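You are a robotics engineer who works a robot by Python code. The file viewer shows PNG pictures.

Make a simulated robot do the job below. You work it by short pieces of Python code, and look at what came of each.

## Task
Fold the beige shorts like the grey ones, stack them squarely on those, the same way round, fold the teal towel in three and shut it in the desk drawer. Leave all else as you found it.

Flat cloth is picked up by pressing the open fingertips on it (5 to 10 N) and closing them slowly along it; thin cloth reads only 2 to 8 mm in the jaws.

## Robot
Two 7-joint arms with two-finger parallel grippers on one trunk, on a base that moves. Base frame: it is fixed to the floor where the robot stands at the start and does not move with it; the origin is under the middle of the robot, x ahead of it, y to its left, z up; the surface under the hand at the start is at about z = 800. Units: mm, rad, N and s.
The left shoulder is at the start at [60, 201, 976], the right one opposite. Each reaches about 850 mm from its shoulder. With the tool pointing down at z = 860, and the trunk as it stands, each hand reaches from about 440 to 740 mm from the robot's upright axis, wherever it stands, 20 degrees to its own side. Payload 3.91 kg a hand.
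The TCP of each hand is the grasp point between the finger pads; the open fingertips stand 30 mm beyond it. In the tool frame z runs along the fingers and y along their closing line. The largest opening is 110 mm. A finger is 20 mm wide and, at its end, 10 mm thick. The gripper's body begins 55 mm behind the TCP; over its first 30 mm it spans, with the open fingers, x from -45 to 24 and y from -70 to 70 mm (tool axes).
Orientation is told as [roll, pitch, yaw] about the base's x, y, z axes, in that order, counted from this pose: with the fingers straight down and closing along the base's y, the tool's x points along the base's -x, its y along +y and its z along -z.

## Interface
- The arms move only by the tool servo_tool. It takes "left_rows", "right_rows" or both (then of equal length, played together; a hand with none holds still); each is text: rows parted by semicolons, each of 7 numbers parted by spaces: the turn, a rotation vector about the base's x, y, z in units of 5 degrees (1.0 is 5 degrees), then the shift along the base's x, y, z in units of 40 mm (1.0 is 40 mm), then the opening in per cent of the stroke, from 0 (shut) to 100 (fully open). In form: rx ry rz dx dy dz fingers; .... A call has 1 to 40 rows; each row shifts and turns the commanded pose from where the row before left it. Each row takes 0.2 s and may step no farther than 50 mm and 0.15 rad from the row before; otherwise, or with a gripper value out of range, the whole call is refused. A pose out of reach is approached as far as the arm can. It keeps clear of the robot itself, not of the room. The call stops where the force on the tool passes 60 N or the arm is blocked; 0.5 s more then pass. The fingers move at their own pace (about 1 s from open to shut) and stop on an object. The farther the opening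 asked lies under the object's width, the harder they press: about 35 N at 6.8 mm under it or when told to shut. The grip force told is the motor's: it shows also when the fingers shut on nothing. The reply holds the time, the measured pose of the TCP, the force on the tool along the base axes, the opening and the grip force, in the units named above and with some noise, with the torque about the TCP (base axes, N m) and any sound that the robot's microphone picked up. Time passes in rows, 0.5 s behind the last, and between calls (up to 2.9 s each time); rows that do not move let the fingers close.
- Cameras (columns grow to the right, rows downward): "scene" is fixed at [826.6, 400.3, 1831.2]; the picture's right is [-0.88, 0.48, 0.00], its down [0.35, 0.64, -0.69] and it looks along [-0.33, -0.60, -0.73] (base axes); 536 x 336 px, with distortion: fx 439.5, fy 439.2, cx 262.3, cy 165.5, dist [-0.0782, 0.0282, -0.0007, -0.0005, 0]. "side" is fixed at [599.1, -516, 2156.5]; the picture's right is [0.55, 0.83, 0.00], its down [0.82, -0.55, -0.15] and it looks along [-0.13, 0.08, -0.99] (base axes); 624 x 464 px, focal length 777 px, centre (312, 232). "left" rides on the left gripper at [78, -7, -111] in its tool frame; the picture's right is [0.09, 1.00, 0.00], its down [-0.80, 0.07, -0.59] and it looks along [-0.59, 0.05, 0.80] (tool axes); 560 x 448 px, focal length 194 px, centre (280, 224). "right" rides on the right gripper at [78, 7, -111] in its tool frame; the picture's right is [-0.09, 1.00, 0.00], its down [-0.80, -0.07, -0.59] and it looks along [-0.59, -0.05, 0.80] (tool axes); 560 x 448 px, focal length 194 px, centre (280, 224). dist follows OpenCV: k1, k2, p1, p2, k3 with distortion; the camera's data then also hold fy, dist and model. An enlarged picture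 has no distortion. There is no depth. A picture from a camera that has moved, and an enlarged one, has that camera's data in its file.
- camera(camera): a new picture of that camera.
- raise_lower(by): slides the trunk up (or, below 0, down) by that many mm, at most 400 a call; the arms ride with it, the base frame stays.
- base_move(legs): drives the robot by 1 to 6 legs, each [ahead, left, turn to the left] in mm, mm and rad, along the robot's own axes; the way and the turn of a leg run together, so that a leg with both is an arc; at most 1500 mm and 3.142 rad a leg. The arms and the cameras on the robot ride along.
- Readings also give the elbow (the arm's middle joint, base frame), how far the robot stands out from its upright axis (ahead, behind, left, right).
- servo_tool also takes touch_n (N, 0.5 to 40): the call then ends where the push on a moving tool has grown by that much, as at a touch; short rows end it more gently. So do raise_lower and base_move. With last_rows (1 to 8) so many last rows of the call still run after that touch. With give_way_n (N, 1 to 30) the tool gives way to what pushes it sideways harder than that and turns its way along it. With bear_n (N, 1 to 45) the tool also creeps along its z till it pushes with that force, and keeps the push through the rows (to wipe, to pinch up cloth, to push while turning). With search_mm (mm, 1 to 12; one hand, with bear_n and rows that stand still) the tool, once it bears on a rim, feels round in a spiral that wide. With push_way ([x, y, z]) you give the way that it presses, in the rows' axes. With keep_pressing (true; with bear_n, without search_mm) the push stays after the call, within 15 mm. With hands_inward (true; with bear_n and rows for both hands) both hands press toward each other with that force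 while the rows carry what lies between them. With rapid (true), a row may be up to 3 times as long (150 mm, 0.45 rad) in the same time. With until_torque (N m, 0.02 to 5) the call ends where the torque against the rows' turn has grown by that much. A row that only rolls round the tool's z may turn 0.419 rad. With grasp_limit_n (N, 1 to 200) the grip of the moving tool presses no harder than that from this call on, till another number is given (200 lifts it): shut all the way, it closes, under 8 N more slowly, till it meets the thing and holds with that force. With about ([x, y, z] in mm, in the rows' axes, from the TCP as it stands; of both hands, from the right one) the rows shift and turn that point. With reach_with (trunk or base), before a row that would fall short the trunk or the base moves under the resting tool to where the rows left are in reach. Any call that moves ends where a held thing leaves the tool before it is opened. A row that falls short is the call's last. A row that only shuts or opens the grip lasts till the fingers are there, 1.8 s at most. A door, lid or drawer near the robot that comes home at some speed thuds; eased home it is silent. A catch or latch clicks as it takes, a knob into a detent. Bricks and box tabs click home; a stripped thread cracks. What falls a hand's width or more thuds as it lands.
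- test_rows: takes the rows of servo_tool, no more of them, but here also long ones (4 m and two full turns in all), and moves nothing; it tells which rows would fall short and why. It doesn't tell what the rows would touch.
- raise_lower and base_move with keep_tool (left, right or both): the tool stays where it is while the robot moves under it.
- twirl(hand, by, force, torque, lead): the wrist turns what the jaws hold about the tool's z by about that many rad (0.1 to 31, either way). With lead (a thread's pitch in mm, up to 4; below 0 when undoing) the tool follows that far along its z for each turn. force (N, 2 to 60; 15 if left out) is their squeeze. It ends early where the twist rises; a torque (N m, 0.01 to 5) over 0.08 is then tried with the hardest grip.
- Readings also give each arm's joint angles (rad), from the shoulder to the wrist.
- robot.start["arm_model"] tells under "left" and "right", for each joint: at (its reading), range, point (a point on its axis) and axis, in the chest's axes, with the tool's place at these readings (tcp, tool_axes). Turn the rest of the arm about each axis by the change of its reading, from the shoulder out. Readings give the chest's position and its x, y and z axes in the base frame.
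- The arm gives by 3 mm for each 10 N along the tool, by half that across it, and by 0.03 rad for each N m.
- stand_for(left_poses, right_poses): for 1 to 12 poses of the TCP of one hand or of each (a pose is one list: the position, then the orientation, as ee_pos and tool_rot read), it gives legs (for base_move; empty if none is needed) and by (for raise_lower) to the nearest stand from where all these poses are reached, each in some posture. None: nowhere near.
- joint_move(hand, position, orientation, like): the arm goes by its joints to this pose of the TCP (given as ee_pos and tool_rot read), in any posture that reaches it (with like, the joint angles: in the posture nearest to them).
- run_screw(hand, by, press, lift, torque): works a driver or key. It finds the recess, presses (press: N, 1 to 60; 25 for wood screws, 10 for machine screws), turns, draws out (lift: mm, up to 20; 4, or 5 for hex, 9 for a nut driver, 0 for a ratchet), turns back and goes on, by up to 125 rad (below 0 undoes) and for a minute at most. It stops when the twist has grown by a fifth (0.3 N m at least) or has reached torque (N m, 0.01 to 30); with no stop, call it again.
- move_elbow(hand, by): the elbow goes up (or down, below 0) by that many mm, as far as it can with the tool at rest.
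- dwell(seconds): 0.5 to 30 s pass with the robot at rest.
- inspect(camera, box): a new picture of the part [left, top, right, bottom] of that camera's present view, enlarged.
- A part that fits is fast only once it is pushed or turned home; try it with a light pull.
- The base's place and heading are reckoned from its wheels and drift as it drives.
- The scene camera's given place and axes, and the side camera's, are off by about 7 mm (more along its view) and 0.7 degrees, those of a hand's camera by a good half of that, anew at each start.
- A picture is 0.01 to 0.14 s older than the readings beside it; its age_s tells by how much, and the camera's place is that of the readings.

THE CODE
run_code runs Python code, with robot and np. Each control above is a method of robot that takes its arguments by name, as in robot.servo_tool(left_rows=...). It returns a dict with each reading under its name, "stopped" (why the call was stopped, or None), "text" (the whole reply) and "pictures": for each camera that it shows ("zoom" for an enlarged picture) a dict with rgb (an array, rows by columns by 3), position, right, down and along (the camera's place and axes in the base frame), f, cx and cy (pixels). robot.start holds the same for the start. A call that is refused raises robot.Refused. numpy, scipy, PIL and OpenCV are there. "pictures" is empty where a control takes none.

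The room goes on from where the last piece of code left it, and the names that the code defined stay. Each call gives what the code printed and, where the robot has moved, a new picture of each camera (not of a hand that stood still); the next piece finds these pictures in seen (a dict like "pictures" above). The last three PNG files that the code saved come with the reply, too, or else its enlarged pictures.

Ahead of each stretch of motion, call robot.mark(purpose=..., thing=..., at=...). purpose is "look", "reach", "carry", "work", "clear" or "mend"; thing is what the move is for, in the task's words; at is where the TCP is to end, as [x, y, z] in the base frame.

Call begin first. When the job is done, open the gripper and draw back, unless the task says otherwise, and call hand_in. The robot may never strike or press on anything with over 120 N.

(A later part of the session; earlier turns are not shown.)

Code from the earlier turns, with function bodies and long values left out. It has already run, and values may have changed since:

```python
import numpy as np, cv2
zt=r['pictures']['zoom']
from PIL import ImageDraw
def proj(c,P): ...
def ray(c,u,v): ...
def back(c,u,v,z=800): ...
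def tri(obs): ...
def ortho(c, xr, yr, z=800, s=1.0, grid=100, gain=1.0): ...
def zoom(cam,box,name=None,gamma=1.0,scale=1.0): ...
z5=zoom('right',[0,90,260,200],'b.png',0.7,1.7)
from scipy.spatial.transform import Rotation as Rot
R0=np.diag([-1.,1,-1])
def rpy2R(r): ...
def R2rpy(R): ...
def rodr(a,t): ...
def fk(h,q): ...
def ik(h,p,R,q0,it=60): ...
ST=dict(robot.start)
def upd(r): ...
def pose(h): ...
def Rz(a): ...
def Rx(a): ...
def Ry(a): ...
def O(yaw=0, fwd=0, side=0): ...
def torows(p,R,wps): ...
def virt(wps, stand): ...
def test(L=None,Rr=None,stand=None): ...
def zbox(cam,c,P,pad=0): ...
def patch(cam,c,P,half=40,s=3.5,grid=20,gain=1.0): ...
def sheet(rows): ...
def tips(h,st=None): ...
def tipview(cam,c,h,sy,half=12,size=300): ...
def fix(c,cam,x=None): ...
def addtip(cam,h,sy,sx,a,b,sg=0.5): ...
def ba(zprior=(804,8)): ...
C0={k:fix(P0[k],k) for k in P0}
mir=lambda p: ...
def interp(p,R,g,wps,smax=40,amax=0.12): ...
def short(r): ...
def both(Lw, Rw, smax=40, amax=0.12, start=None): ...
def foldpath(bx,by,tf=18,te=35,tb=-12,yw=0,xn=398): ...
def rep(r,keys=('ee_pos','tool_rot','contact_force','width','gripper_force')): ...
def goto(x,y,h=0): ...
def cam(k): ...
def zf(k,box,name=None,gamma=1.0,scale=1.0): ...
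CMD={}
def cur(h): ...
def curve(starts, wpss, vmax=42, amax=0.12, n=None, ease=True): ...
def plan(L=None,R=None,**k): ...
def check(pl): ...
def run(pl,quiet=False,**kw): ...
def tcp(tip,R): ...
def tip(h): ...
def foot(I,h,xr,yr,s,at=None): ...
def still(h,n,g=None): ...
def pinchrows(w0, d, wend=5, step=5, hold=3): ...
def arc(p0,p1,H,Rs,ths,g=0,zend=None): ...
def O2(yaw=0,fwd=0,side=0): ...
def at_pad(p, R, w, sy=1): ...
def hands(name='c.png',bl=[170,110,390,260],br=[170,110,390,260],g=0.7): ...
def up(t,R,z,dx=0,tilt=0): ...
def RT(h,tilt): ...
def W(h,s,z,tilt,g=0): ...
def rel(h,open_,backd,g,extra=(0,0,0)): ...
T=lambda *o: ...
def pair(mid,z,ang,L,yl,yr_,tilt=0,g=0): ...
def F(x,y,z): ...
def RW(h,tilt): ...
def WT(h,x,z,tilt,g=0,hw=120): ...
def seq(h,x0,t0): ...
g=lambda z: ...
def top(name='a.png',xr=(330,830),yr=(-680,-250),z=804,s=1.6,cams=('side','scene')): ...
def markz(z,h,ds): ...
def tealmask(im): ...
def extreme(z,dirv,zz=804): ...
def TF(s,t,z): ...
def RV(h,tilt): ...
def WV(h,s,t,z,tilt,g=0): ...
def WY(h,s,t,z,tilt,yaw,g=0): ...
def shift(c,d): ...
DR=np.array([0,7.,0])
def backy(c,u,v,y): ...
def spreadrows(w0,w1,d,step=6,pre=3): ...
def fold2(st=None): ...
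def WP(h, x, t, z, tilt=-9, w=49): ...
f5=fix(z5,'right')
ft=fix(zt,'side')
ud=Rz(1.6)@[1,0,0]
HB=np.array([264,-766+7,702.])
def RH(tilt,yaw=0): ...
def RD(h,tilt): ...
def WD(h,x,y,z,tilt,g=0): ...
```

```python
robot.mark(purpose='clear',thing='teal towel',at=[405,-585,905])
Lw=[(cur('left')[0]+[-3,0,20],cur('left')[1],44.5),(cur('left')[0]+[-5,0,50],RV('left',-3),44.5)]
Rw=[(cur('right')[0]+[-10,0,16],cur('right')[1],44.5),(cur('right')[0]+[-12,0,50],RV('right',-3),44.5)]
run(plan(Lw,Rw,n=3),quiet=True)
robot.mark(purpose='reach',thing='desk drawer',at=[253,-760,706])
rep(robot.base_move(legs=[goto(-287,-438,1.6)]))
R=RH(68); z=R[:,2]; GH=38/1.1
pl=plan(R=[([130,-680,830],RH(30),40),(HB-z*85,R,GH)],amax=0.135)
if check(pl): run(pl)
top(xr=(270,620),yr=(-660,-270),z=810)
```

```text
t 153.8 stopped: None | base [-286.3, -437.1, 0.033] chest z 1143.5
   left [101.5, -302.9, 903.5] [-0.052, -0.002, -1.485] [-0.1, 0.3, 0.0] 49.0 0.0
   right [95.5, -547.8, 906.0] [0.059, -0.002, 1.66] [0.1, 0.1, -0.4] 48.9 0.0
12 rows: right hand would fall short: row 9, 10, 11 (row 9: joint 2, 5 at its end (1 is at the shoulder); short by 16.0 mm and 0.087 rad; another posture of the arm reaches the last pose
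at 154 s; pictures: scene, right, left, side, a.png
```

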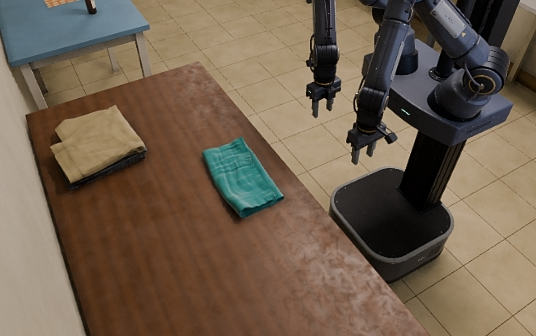

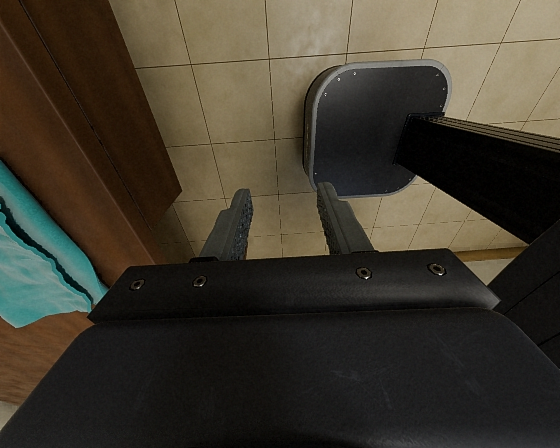

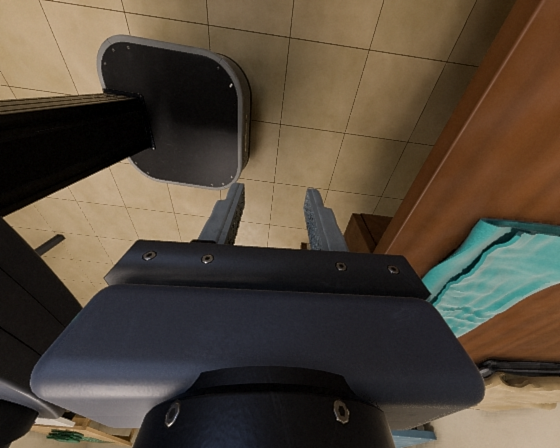

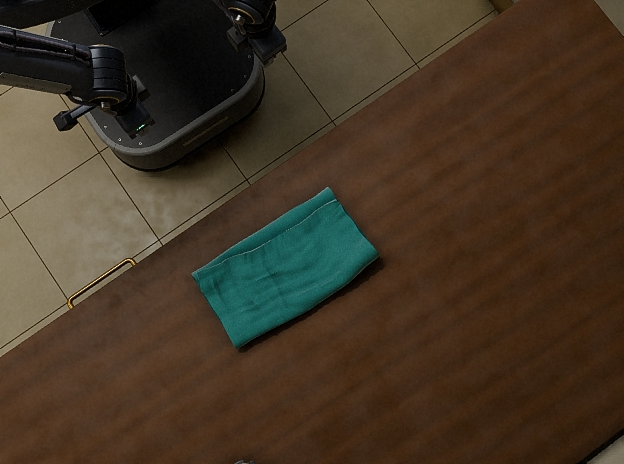

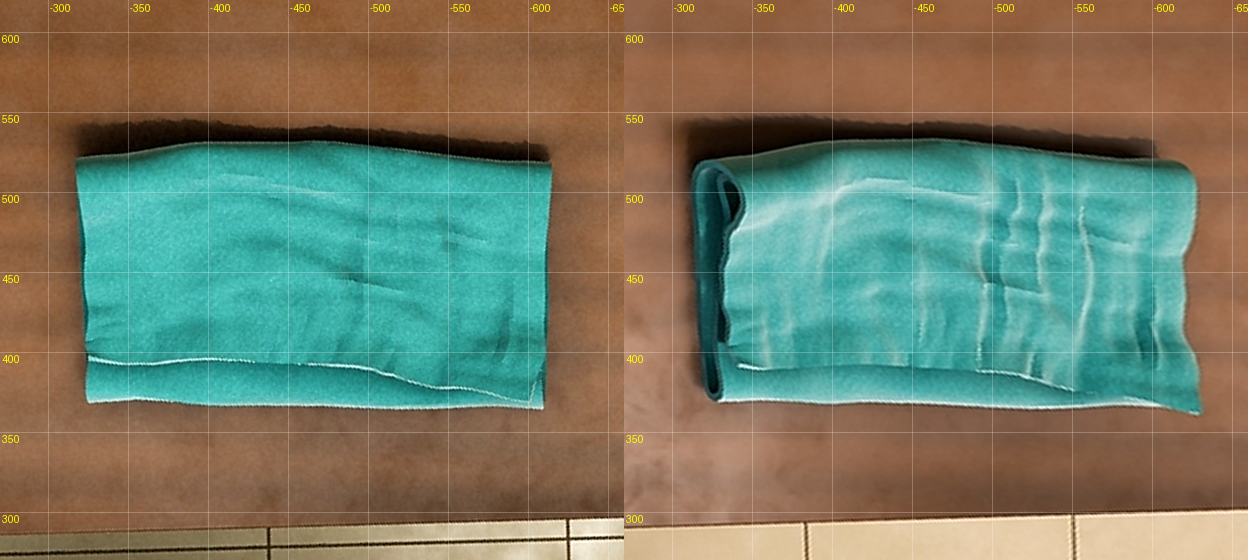

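```python
print(ST['right_joint angles'],ST['left_joint angles'])
def RH2(tilt,yaw=0,roll=90): return Rz(1.6+yaw)@Ry(-tilt)@Rz(roll)@R0
for tilt,yaw in((55,0),(60,-12),(68,-15),(50,0),(45,0)):
    R=RH2(tilt,yaw); z=R[:,2]
    a1=plan(R=[([140,-680,820],RH2(tilt*.5,yaw/2),40),(HB-z*75,R,GH)],amax=0.135)['right']
    rest=interp(a1[-1][0],R,GH,[(HB-z*12,R,GH),(HB-z*12-ud*290,R,0),(HB-z*45-ud*290,R,50),(HB-z*45-ud*280+[0,0,70],RH2(tilt-10,yaw),50),([120,-680,900],RH2(25),50),WD('right',405,-580,812,0)],45,0.2)
    print(tilt,yaw,len(a1),len(rest),short(test(None,a1+rest)))
```

```text
[0.101, 0.815, 0.349, 2.049, -1.009, 0.717, -0.545] [-0.948, 1.175, -1.005, 1.998, -2.155, -0.719, 1.033]
55 0 10 24 right hand would fall short: row 10, 13, 18, 19, 20, 33, 34 (row 10: joint 2, 5 at its end (1 is at the shoulder); short by 8.0 mm and 0.035 rad; another posture of the arm reaches the last pose
60 -12 11 24 right hand would fall short: row 8, 9, 10, 11, 14, 15, 16, 17, 18, 19, 20, 21, 31, 32, 33, 34, 35 (row 8: joint 5 at its end (1 is at the shoulder); short by 26.0 mm and 0.122 rad; another posture of the arm reaches the last pose
68 -15 12 24 right hand would fall short: row 8, 9, 10, 11, 12, 15, 16, 17, 18, 19, 20, 21, 22, 31, 32, 33, 34, 35, 36 (row 8: joint 5 at its end (1 is at the shoulder); short by 26.0 mm and 0.122 rad; another posture of the arm reaches the last pose
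50 0 10 24 right hand would fall short: row 18, 19, 20, 33, 34 (row 18: joint 1, 5 at its end (1 is at the shoulder); short by 38.0 mm and 0.0 rad; another posture of the arm reaches the last pose
45 0 9 24 right hand would fall short: row 17, 18, 19, 33 (row 17: joint 1, 5 at its end (1 is at the shoulder); short by 12.0 mm and 0.017 rad; another posture of the arm reaches the last pose
at 154 s; pictures: scene, side
```

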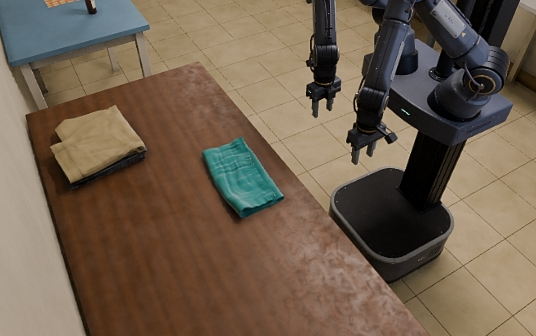

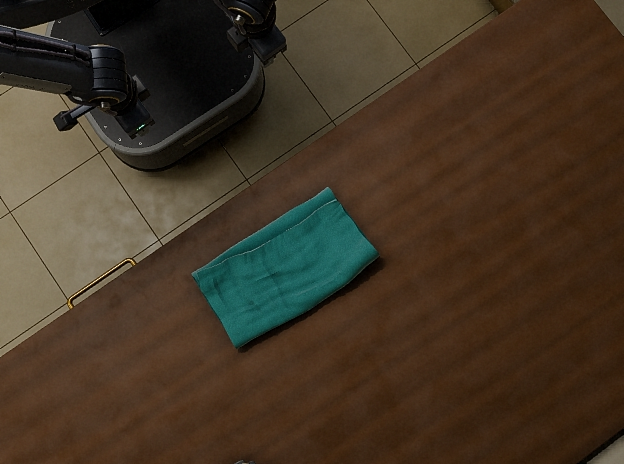

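```python
res=[]
for tilt,yaw in((68,0),(60,0),(68,12),(60,12),(55,20),(68,22)):
  for mid in ([170,-730,790,0.7],[120,-760,850,0.3],[150,-620,780,0.8]):
    R=RH2(tilt,yaw); z=R[:,2]
    a1=plan(R=[(mid[:3],RH2(tilt*mid[3],yaw*mid[3]),40),(HB-z*70,R,GH)],amax=0.14)['right']
    rest=interp(a1[-1][0],R,GH,[(HB-z*12,R,GH),(HB-z*12-ud*290,R,0),(HB-z*45-ud*290,R,50),(HB-z*45-ud*280+[0,0,70],RH2(tilt-10,yaw),50),([120,-680,900],RH2(25),50),WD('right',405,-580,812,0)],48,0.2)
    s=short(test(None,a1+rest)); print(tilt,yaw,mid,len(a1),len(rest),s[:150])
```

```text
68 0 [170, -730, 790, 0.7] 11 24 right hand would fall short: row 9, 10, 11, 15, 19, 20, 21, 33, 34, 35 (row 9: joint 2, 5 at its end (1 is at the shoulder); short by 29.0 mm and 0.14
68 0 [120, -760, 850, 0.3] 15 24 right hand would fall short: row 13, 14, 15, 22, 23, 24, 25, 37, 38, 39 (row 13: joint 2, 5 at its end (1 is at the shoulder); short by 19.0 mm and 0.
68 0 [150, -620, 780, 0.8] 13 24 right hand would fall short: row 7, 8, 9, 10, 11, 12, 13, 16, 17, 18, 19, 20, 21, 22, 23, 32, 33, 34, 35, 36, 37 (row 7: joint 5 at its end (1 is at t
60 0 [170, -730, 790, 0.7] 10 24 right hand would fall short: row 9, 10, 13, 18, 19, 20, 33, 34 (row 9: joint 2, 5 at its end (1 is at the shoulder); short by 18.0 mm and 0.087 rad; a
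60 0 [120, -760, 850, 0.3] 14 24 right hand would fall short: row 13, 14, 17, 22, 23, 24, 37, 38 (row 13: joint 2, 5 at its end (1 is at the shoulder); short by 11.0 mm and 0.052 rad;
60 0 [150, -620, 780, 0.8] 13 24 right hand would fall short: row 7, 8, 9, 10, 11, 12, 13, 16, 17, 18, 19, 20, 21, 22, 23, 32, 33, 34, 35, 36, 37 (row 7: joint 5 at its end (1 is at t
68 12 [170, -730, 790, 0.7] 11 24 every row is in reach
68 12 [120, -760, 850, 0.3] 15 24 every row is in reach
68 12 [150, -620, 780, 0.8] 14 24 right hand would fall short: row 7, 8, 9, 10, 11, 21, 22, 23, 24, 36, 37, 38 (row 7: joint 5 at its end (1 is at the shoulder); short by 16.0 mm and 0
60 12 [170, -730, 790, 0.7] 10 24 every row is in reach
60 12 [120, -760, 850, 0.3] 14 24 every row is in reach
60 12 [150, -620, 780, 0.8] 13 24 right hand would fall short: row 7, 8, 22, 23, 36, 37 (row 7: joint 5 at its end (1 is at the shoulder); short by 19.0 mm and 0.105 rad; another postu
55 20 [170, -730, 790, 0.7] 10 24 every row is in reach
55 20 [120, -760, 850, 0.3] 14 24 every row is in reach
55 20 [150, -620, 780, 0.8] 13 24 every row is in reach
68 22 [170, -730, 790, 0.7] 12 24 every row is in reach
68 22 [120, -760, 850, 0.3] 15 24 every row is in reach
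68 22 [150, -620, 780, 0.8] 14 24 right hand would fall short: row 7, 8, 38 (row 7: joint 5 at its end (1 is at the shoulder); short by 8.0 mm and 0.052 rad; another posture of the arm
at 154 s; pictures: scene, side
```

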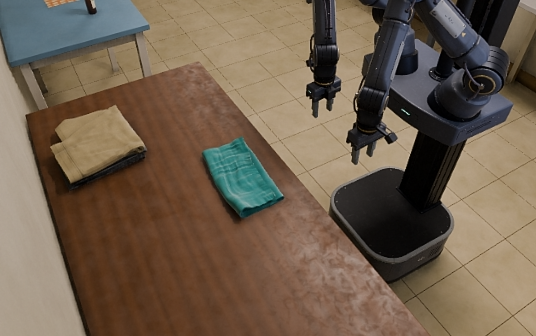

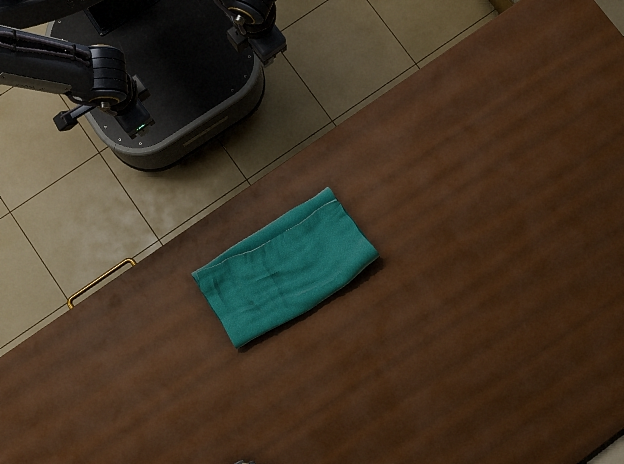

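```python
def RH3(tilt,sw):
    R=RH(tilt); yv=R[:,1]*np.sign(R[2,1]); return Rot.from_rotvec(yv*np.radians(sw)).as_matrix()@R
RHD=RH3(63,14); z=RHD[:,2]
pa=plan(R=[([165,-735,795],RH3(43,10),40),(HB-z*70,RHD,GH)],amax=0.135); a1=pa['right']
rest=interp(a1[-1][0],RHD,GH,[(HB-z*12,RHD,GH),(HB-z*12-ud*300,RHD,0),(HB-z*45-ud*300,RHD,50),(HB-z*45-ud*290+[0,0,70],RH3(53,12),50),([120,-680,900],RH2(25),50),WD('right',405,-580,812,0)],48,0.2)
if check({'right':a1+rest}): run(pa)
print(ST['right_joint angles'])
```

```text
35 rows: every row is in reach
t 157.5 stopped: None | base [-286.6, -437.1, 0.033] chest z 1142.7
   left [99.8, -303.1, 904.1] [-0.051, -0.002, -1.485] [-0.1, 0.4, -0.1] 49.0 0.0
   right [202.6, -778.4, 732.7] [-1.115, -0.108, 1.815] [1.8, -2.0, -1.2] 36.9 0.0
    right joints allow a turn about the tool's z of : [5.236, -2.094]
[1.674, 1.808, 1.037, 1.623, -2.878, 0.016, -0.829]
at 158 s; pictures: scene, right, side
```

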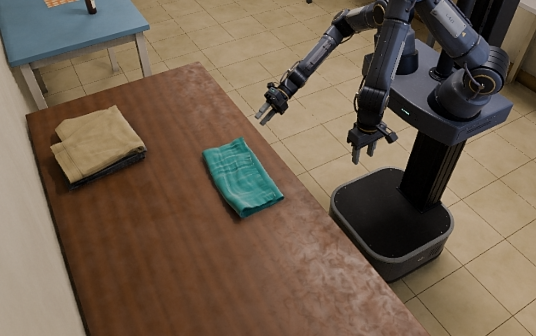

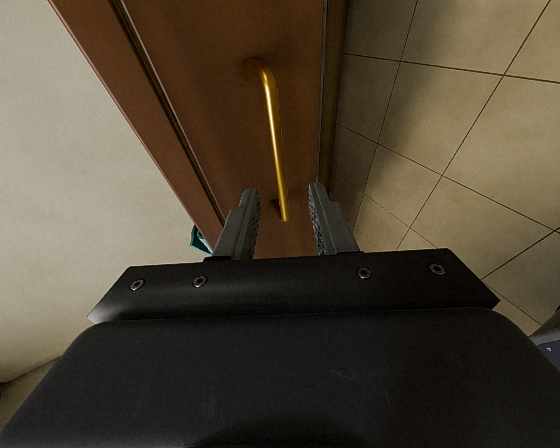

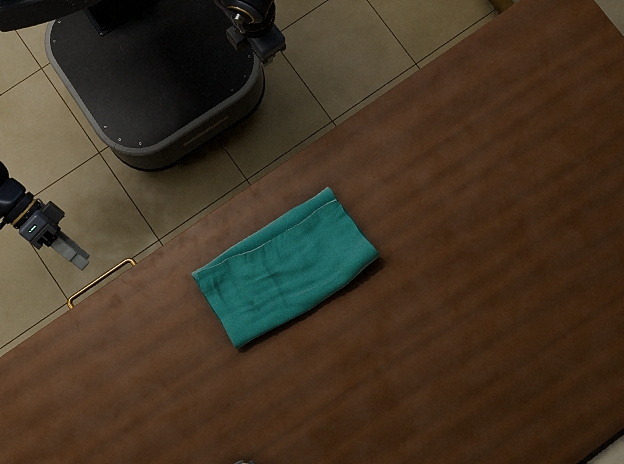

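```python
a=zf('right',[215,45,345,235]); b=zf('side',[40,225,150,320])
def mk(z,pts,col='red'):
    I=g(z); D=ImageDraw.Draw(I)
    for P in pts:
        u_,v=proj(z,P); D.ellipse([u_-2,v-2,u_+2,v+2],fill=col)
    return I
vd=np.array([-ud[1],ud[0],0]); bar=[HB+vd*k for k in(-60,-30,0,30,60)]
T=list(tips('right').values())
sheet([[mk(a,bar+T),mk(shift(b,DR),bar+T)]]).save('a.png')
```

```text
at 158 s; pictures: a.png
```

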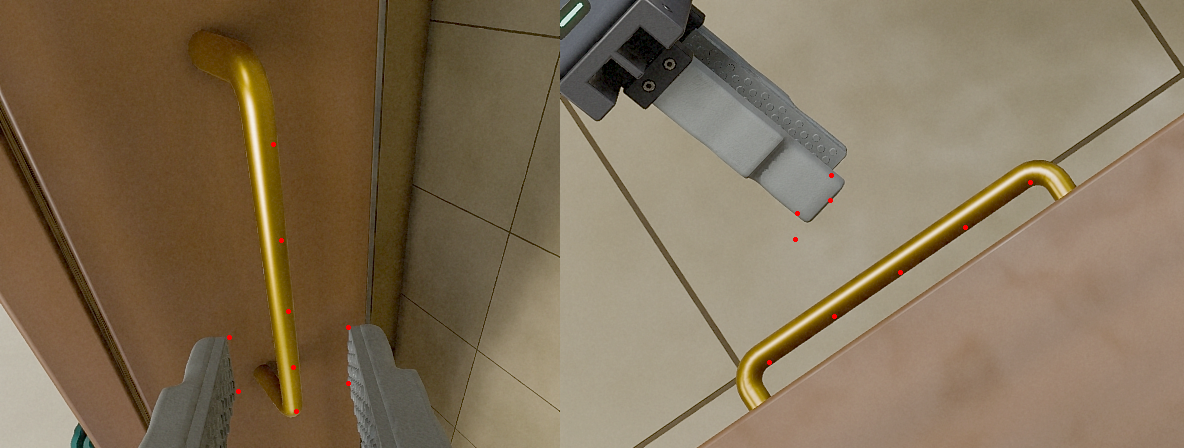

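```python
HB=np.array([265,-766,703.5]); z=RHD[:,2]
pl=plan(R=[(HB-z*14,RHD,30/1.1)],vmax=22); pl['right']+=[(HB-z*14,RHD,0)]
run(pl)
robot.mark(purpose='work',thing='desk drawer',at=list(map(float,HB-z*14-ud*300)))
p,R,_=cur('right')
pl=plan(R=[(p-ud*175,R,0)],vmax=20)
r=run(pl,give_way_n=8); print(r['text'][-300:]); print(ST['right_joint angles'])
```

```text
t 159.8 stopped: None | base [-286.5, -437.1, 0.033] chest z 1142.7
   left [99.8, -303.0, 904.1] [-0.051, -0.002, -1.485] [-0.3, 0.4, 0.0] 49.0 0.1
   right [253.5, -769.2, 710.4] [-1.114, -0.103, 1.82] [3.0, -2.4, 1.6] 9.8 35.1
    right joints allow a turn about the tool's z of : [4.887, -2.094]
t 162.5 stopped: None | base [-286.5, -437.2, 0.033] chest z 1142.7
   left [100.0, -303.2, 904.1] [-0.051, -0.002, -1.485] [0.0, 0.3, -0.2] 49.0 0.0
   right [81.8, -778.4, 710.5] [-1.107, -0.098, 1.819] [12.6, -10.5, -0.1] 9.8 34.7
    right joints allow a turn about the tool's z of : [4.887, -1.92]
 about the tool's z of: [4.887, -1.92]
trunk travel left (down, up): [-587.0, 3.0]
robot x, y, heading: [-286.5, -437.2, 0.033]
stands out: [460.0, 290.0, 300.0, 530.0]
chest position: [-285.9, -438.5, 1142.7]
chest axes: [[0.9993, 0.0364, -0.0017], [-0.0364, 0.9993, 0.0019], [0.0017, -0.0018, 1.0]]
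[2.012, 1.801, 0.887, 1.773, -2.883, -0.11, -1.028]
at 163 s; pictures: scene, right, side
```

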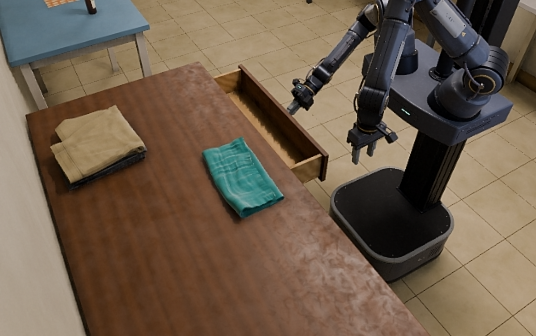

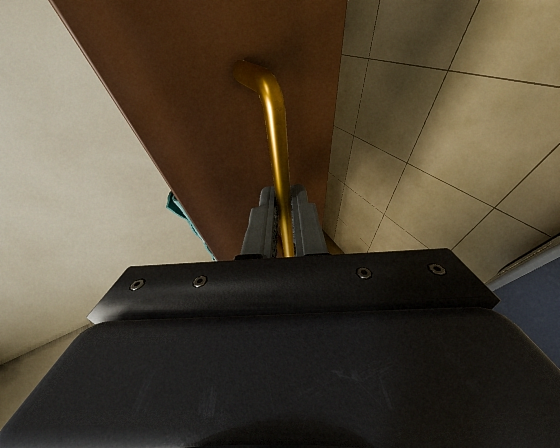

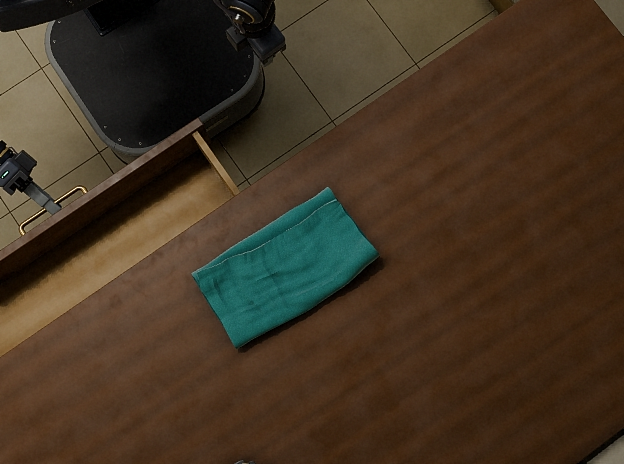

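```python
ud2=Rz(3.6)@[1,0,0]; p,R,_=cur('right')
pl=plan(R=[(p-ud2*120,R,0)],vmax=14)
if check(pl): r=run(pl,give_way_n=8); print(ST['right_joint angles'])
a=zf('scene',[195,55,380,215],'b.png',0.7,2); b=zf('side',[0,60,260,370],'a.png',0.7,1.5)
```

```text
11 rows: every row is in reach
t 165.2 stopped: None | base [-286.5, -437.1, 0.033] chest z 1142.7
   left [99.9, -303.0, 904.0] [-0.051, -0.002, -1.485] [0.1, 0.4, -0.1] 49.0 0.1
   right [-36.2, -785.0, 710.6] [-1.108, -0.103, 1.834] [12.2, -4.5, 0.7] 9.8 35.1
    right joints allow a turn about the tool's z of : [4.887, -1.745]
[2.267, 1.663, 0.723, 1.826, -2.878, -0.36, -1.14]
at 165 s; pictures: scene, right, side, b.png, a.png
```

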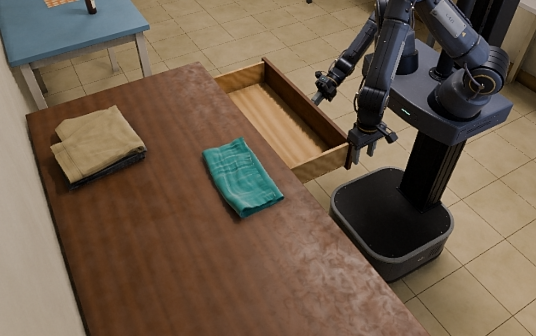

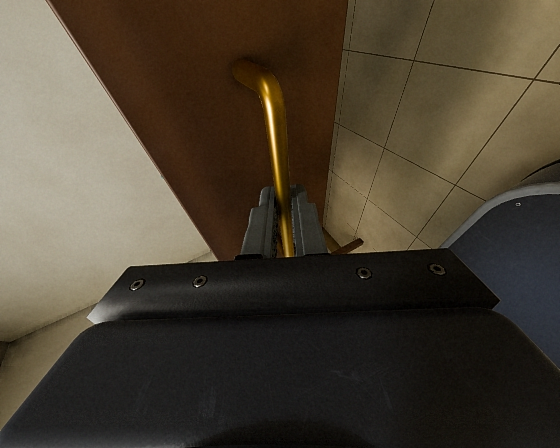

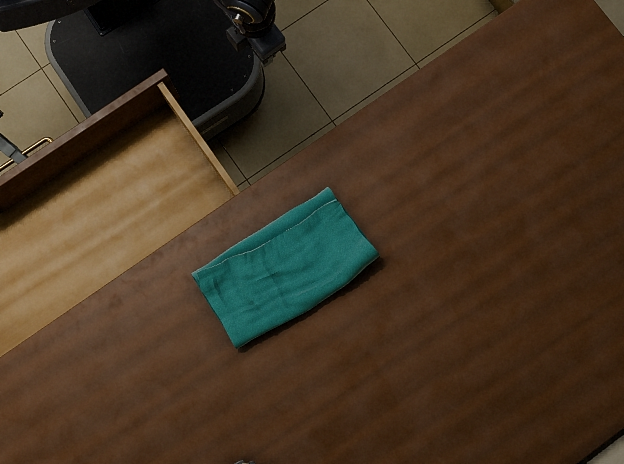

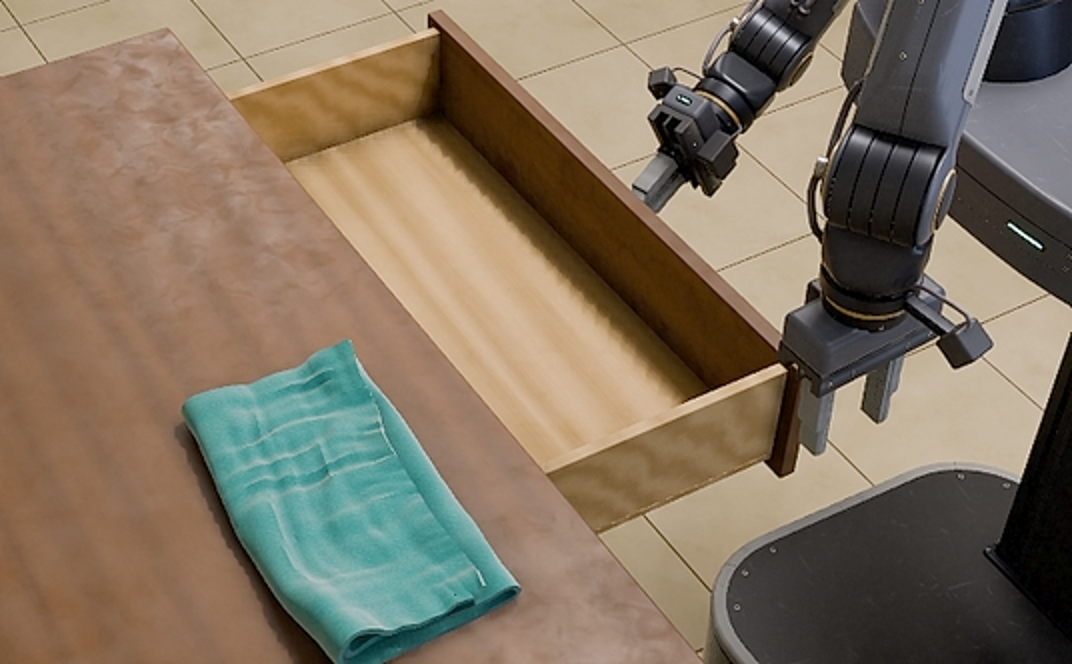

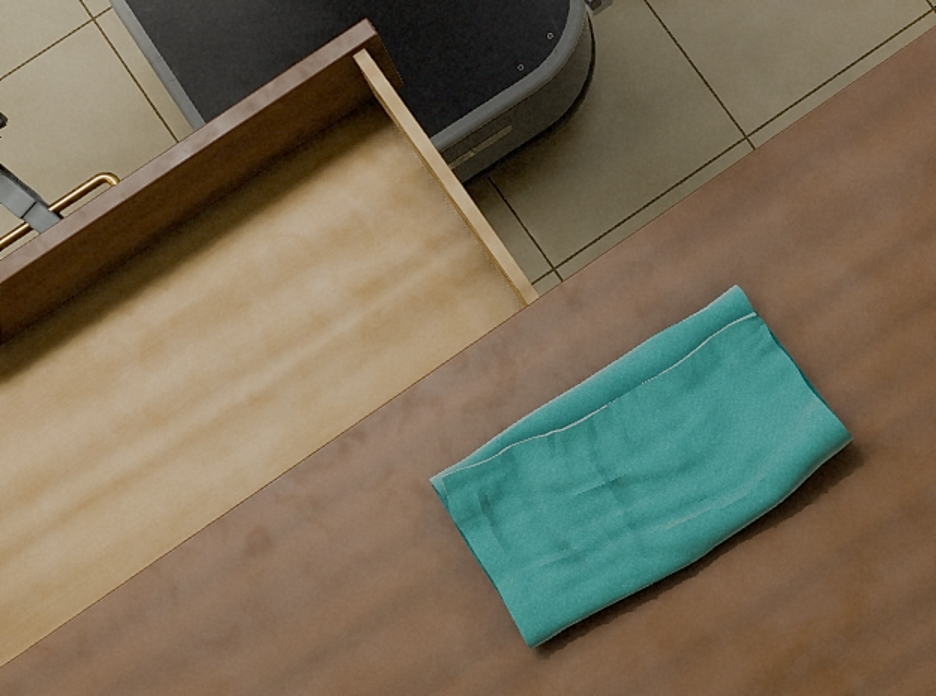

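```python
P,e_=tri([(a,783/2,368/2),(b,360/1.5,54/1.5)]); print('side wall top front',P,e_)
Q=back(a,438/2,34/2,P[2]); print('far side wall top inner',Q)
def vert(c,u_,v,xy):
    d=ray(c,u_,v); o=c['position']; t=(np.array(xy)-o[:2])@d[:2]/(d[:2]@d[:2]); return o+t*d
Fz=vert(a,441/2,112/2,Q[:2]); print('floor',Fz)
print('front top',back(a,441/2,11/2,770),back(b,365/1.5,19/1.5,770),back(b,0,290/1.5,770),'inner bottom',back(b,372/1.5,97/1.5,Fz[2]),back(b,0,350/1.5,Fz[2]))
c1=zf('scene',[340,135,390,175]); c2=zf('side',[0,125,60,185]); c3=zf('side',[220,5,300,70])
sheet([[mk(c1,tips('left').values()),mk(c2,tips('right').values())],[mk(c3,tips('left').values())]]).save('a.png')
print(c1['f']/439.5,c2['f']/776.6,c3['f']/776.6)
```

```text
side wall top front [  21.4 -469.7  759.2] [array([-0.3,  0.1]), array([-0.1, -0.4])]
far side wall top inner [   40.5 -1068.4   759.2]
floor [   37.2 -1066.5   659. ]
front top [   24.7 -1091.3   770. ] [   2.8 -450.6  770. ] [  33.9 -820.4  770. ] inner bottom [  20.6 -479.4  659. ] [  35.2 -872.1  659. ]
8.225938566552902 7.733582281740921 7.138681431882564
at 165 s; pictures: a.png
```

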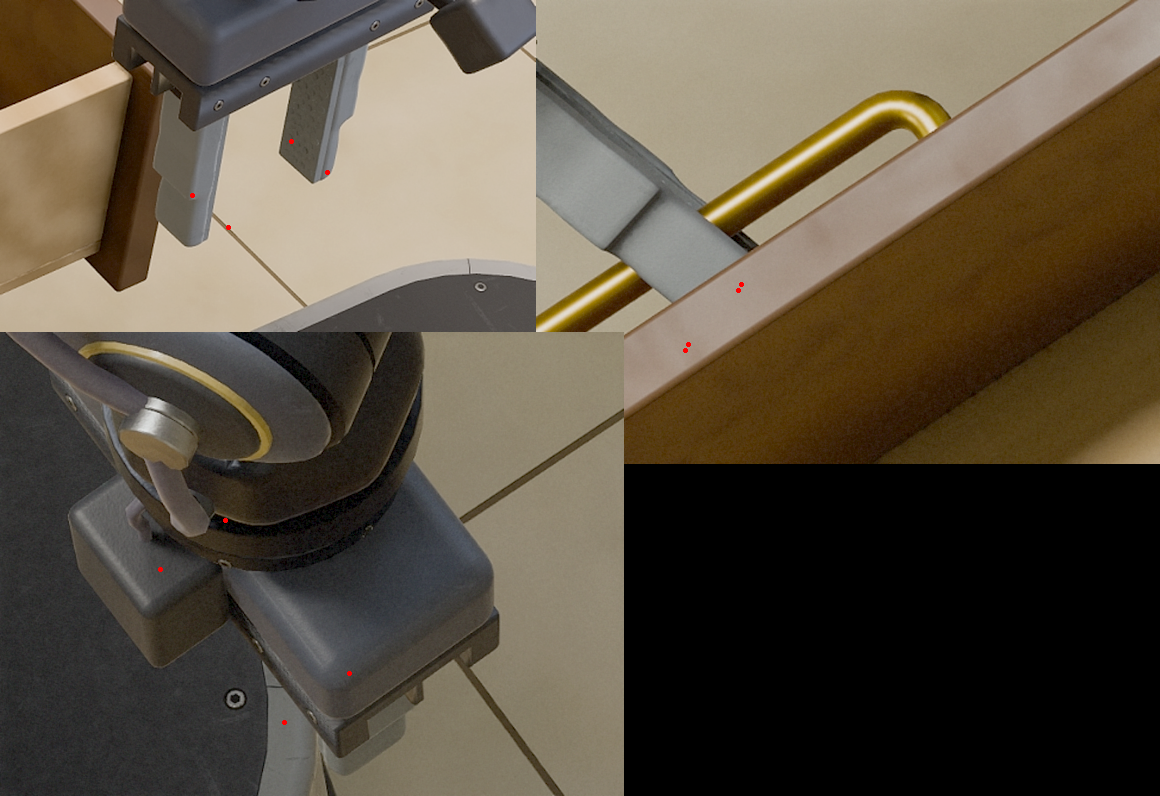

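```python
p,R,_=cur('right'); z=R[:,2]; G4=50/1.1
def RP(h,tilt,yaw): return Rz(yaw)@Ry(-tilt)@Rz(-90 if h=='left' else 90)@R0
def WQ(h,x,y,z_,tilt,g=0,yaw=0.5): R_=RP(h,tilt,yaw); return (tcp([x,y,z_],R_),R_,g)
l0=cur('left')
pre={'right':[(p+ud2*1.5,R,22),(p+ud2*1.5,R,34)],'left':[l0,l0]}
Rw=[(p-z*30,R,36),(p-z*38+[5,0,55],RH3(56,13),40),([20,-745,860],RH3(38,9),G4),([230,-650,905],RP('right',14,2),G4),WQ('right',404,-586,842,0,G4)]
Lw=[l0,(l0[0]+[15,-2,2],l0[1],l0[2]),(l0[0]+[80,-10,6],RP('left',0,3),G4),([270,-330,905],RP('left',0,1),G4),WQ('left',404,-343,842,0,G4)]
o=curve([l0,pre['right'][-1]],[Lw,Rw],vmax=40,amax=0.13)
pl={'left':pre['left']+o[0],'right':pre['right']+o[1]}
check(pl)
```

```text
20 rows: every row is in reach
at 165 s; pictures: scene, side
```

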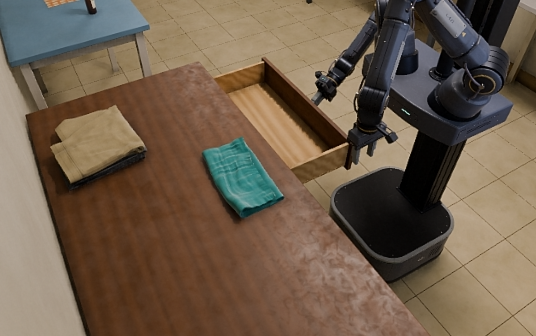

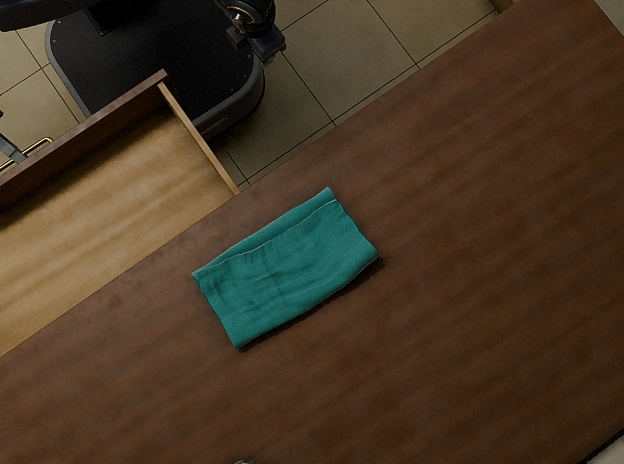

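```python
def handpts(p,R,w):
    P=[[a,sy*(w/2+b),c] for a in(-10,10) for sy in(-1,1) for b in(0,10) for c in(30,15,0,-20)]+[[a,b,-55] for a in(-45,24) for b in(-70,70)]+[[a,b,c] for a in(60,100) for b in(-20,25) for c in(-95,-125)]
    return p+np.array(P,float)@R.T
for i,(p_,R_,g_) in enumerate(pl['right'][2:13]):
    Pn=handpts(p_,R_,g_*1.1); fx=8-(Pn[:,1]+780)*0.047
    dfront=np.hypot(np.maximum(np.maximum(fx-Pn[:,0],Pn[:,0]-fx-20),0),np.maximum(Pn[:,2]-771,0)).min()
    dbar=np.hypot(Pn[:,0]-(fx-32),Pn[:,2]-703.5).min()-5.5
    print(i,np.round(p_),round(dfront),round(dbar),end=' | ')
print()
robot.mark(purpose='reach',thing='teal towel',at=[404,-586,842])
run(pl); print(ST['right_joint angles'],ST['left_joint angles'])
cl,cr=cam('left'),cam('right')
A=foot(ortho(cl,(340,550),(-400,-280),812,3.5,20,1.4),'left',(340,550),(-400,-280),3.5)
B=foot(ortho(cr,(340,550),(-650,-530),812,3.5,20,1.8),'right',(340,550),(-650,-530),3.5)
sheet([[A,B]]).save('a.png')
```

```text
0 [ -51. -790.  715.] 18 12 | 1 [ -62. -794.  733.] 29 16 | 2 [ -64. -795.  776.] 32 37 | 3 [ -54. -790.  807.] 42 59 | 4 [ -26. -772.  835.] 37 80 | 5 [   9. -751.  855.] 38 103 | 6 [  40. -735.  868.] 51 125 | 7 [  73. -718.  879.] 72 151 | 8 [ 108. -702.  889.] 100 180 | 9 [ 145. -686.  897.] 131 210 | 10 [ 182. -670.  902.] 164 240 | 
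t 171.1 stopped: None | base [-286.6, -437.1, 0.033] chest z 1143.0
   left [405.4, -342.6, 870.9] [-0.002, -0.004, -1.559] [0.0, 0.5, 0.0] 49.0 0.0
   right [399.0, -584.6, 871.7] [0.004, -0.002, 1.573] [0.3, -0.1, -0.2] 49.6 0.1
    left joints allow a turn about the tool's z of : [4.712, -1.222]
    right joints allow a turn about the tool's z of : [4.712, -1.396]
[-0.244, 1.531, -1.0, 0.588, 0.703, 1.229, -1.688] [-0.178, 1.728, -1.21, 0.042, -2.271, -1.454, 1.735]
at 171 s; pictures: scene, right, left, side, a.png
```

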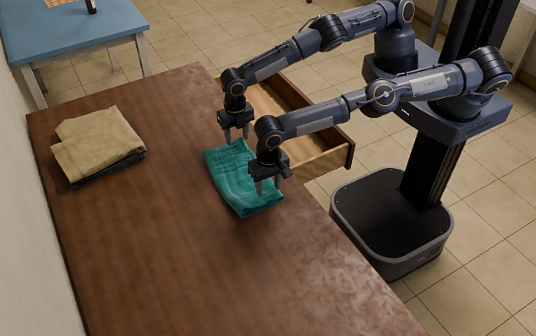

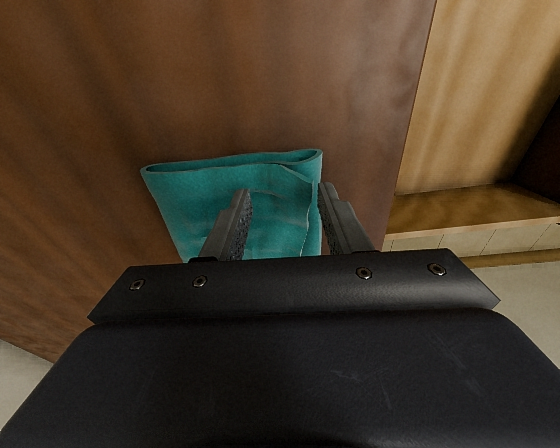

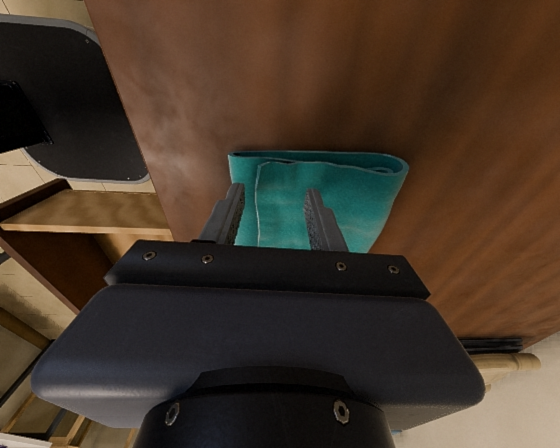

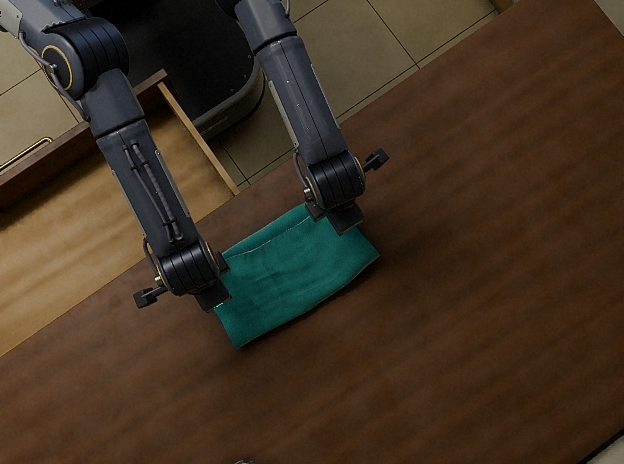

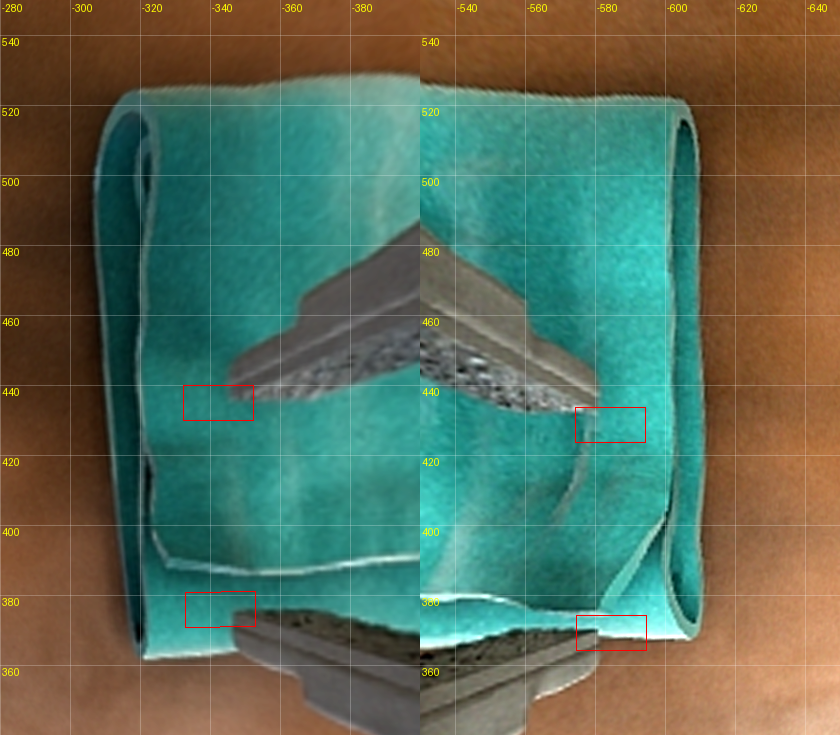

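```python
def lay(h,y):
    y2=y-205
    return [WQ(h,402 if h=='left' else 408,y,816,0,G4),WQ(h,402 if h=='left' else 408,y,808,0,0),WQ(h,400,y,900,3),WQ(h,370,y-20,965,5),WQ(h,260,y2+40,930,8),WQ(h,245,y2,800,10),WQ(h,130,y2,680,8),WQ(h,125,y2,670,0),WQ(h,125,y2,850,0,40)]
A,B=both(lay('left',-342),lay('right',-578),45,0.2); print(len(A),short(test(A,B)))
```

```text
25 every row is in reach
at 171 s; pictures: scene, side
```

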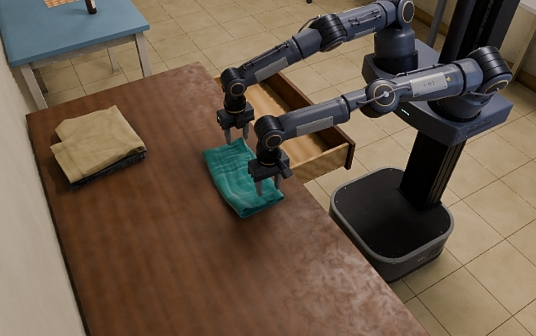

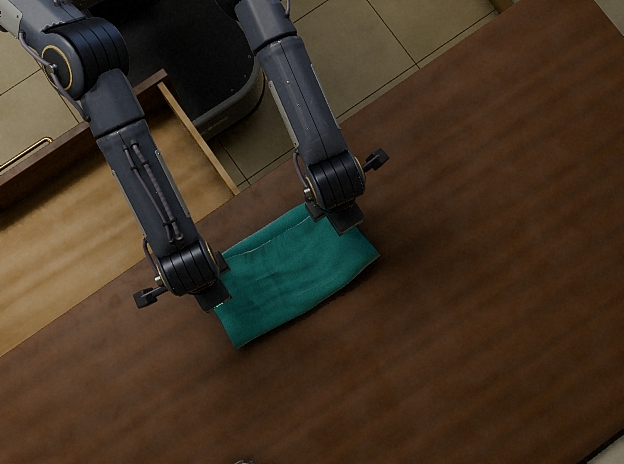

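```python
G5=58/1.1
run(plan([WQ('left',389,-342,836,5,G5),WQ('left',386,-342,813,6,G5)],[WQ('right',390,-582,838,5,G5),WQ('right',390,-581,813,6,G5)],n=5),quiet=True)
r=rep(robot.servo_tool(left_rows=still('left',4),right_rows=still('right',4),bear_n=7,push_way=[0,0,-1])); print(tip('left'),tip('right'))
hands('b.png',bl=[200,120,360,250],br=[200,120,360,250],g=0.6)
```

```text
t 174.4 stopped: None | base [-286.6, -437.1, 0.033] chest z 1143.2
   left [382.1, -341.8, 835.8] [0.11, 0.0, -1.567] [-1.0, 0.5, 4.4] 57.9 0.1
   right [386.9, -581.7, 836.2] [-0.11, 0.004, 1.58] [-0.1, -0.2, 4.3] 57.6 0.2
    left_mean force : [0.0, 0.5, 1.49]
    right_mean force : [0.16, -0.1, 1.97]
    left joints allow a turn about the tool's z of : [4.538, -1.571]
    right joints allow a turn about the tool's z of : [2.094, -1.396]
[ 385.4 -341.8  806. ] [ 390.2 -581.8  806.4]
at 174 s; pictures: scene, right, left, side, b.png
```

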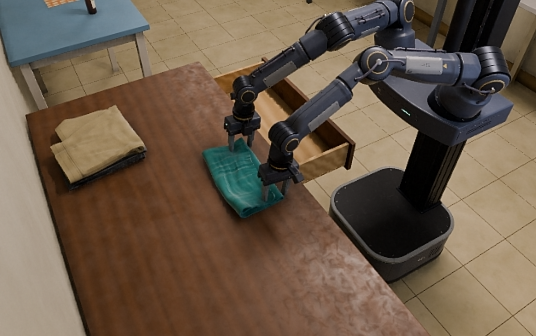

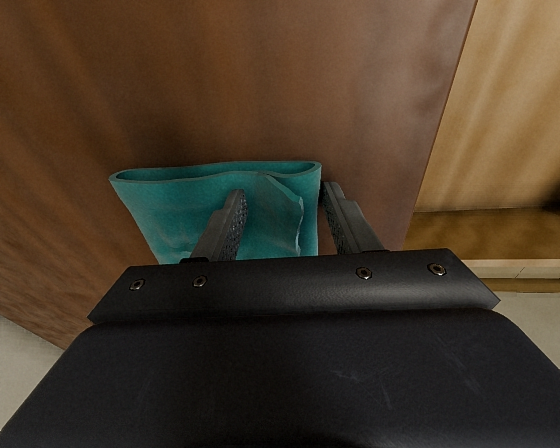

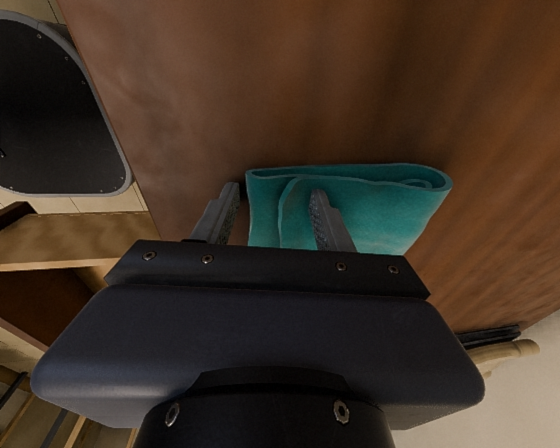

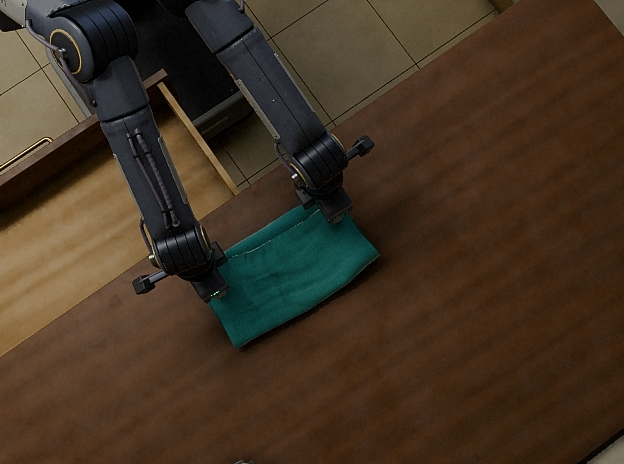

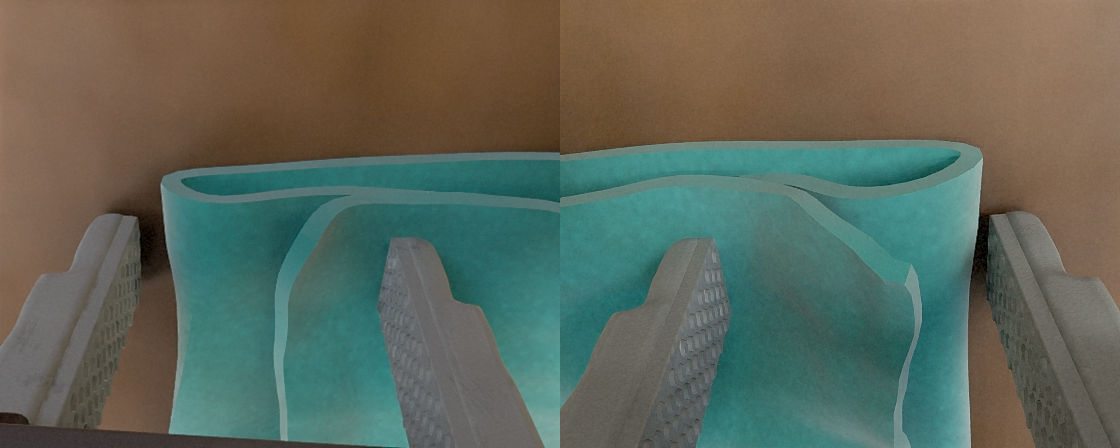

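```python
r=rep(robot.servo_tool(left_rows=pinchrows(58,[0,0,0],step=5,hold=2),right_rows=pinchrows(58,[0,0,0],step=5,hold=2),bear_n=6,push_way=[0,0,-1])); print(tip('left'),tip('right'))
CMD.update(left=0,right=0)
hands('b.png',bl=[220,130,360,250],br=[200,130,340,250],g=0.6)
```

```text
t 181.8 stopped: None | base [-286.6, -437.1, 0.033] chest z 1143.0
   left [382.7, -342.9, 840.4] [0.113, 0.002, -1.567] [2.0, -0.6, 6.0] 10.0 32.5
   right [387.6, -581.2, 839.3] [-0.115, 0.0, 1.583] [1.5, 0.6, 6.3] 9.2 35.1
    left_mean force : [1.76, 0.2, 6.51]
    right_mean force : [2.18, -0.28, 6.39]
    left joints allow a turn about the tool's z of : [4.538, -1.571]
    right joints allow a turn about the tool's z of : [2.094, -1.396]
[ 386.1 -342.8  810.6] [ 391.  -581.2  809.5]
at 182 s; pictures: scene, right, left, side, b.png
```

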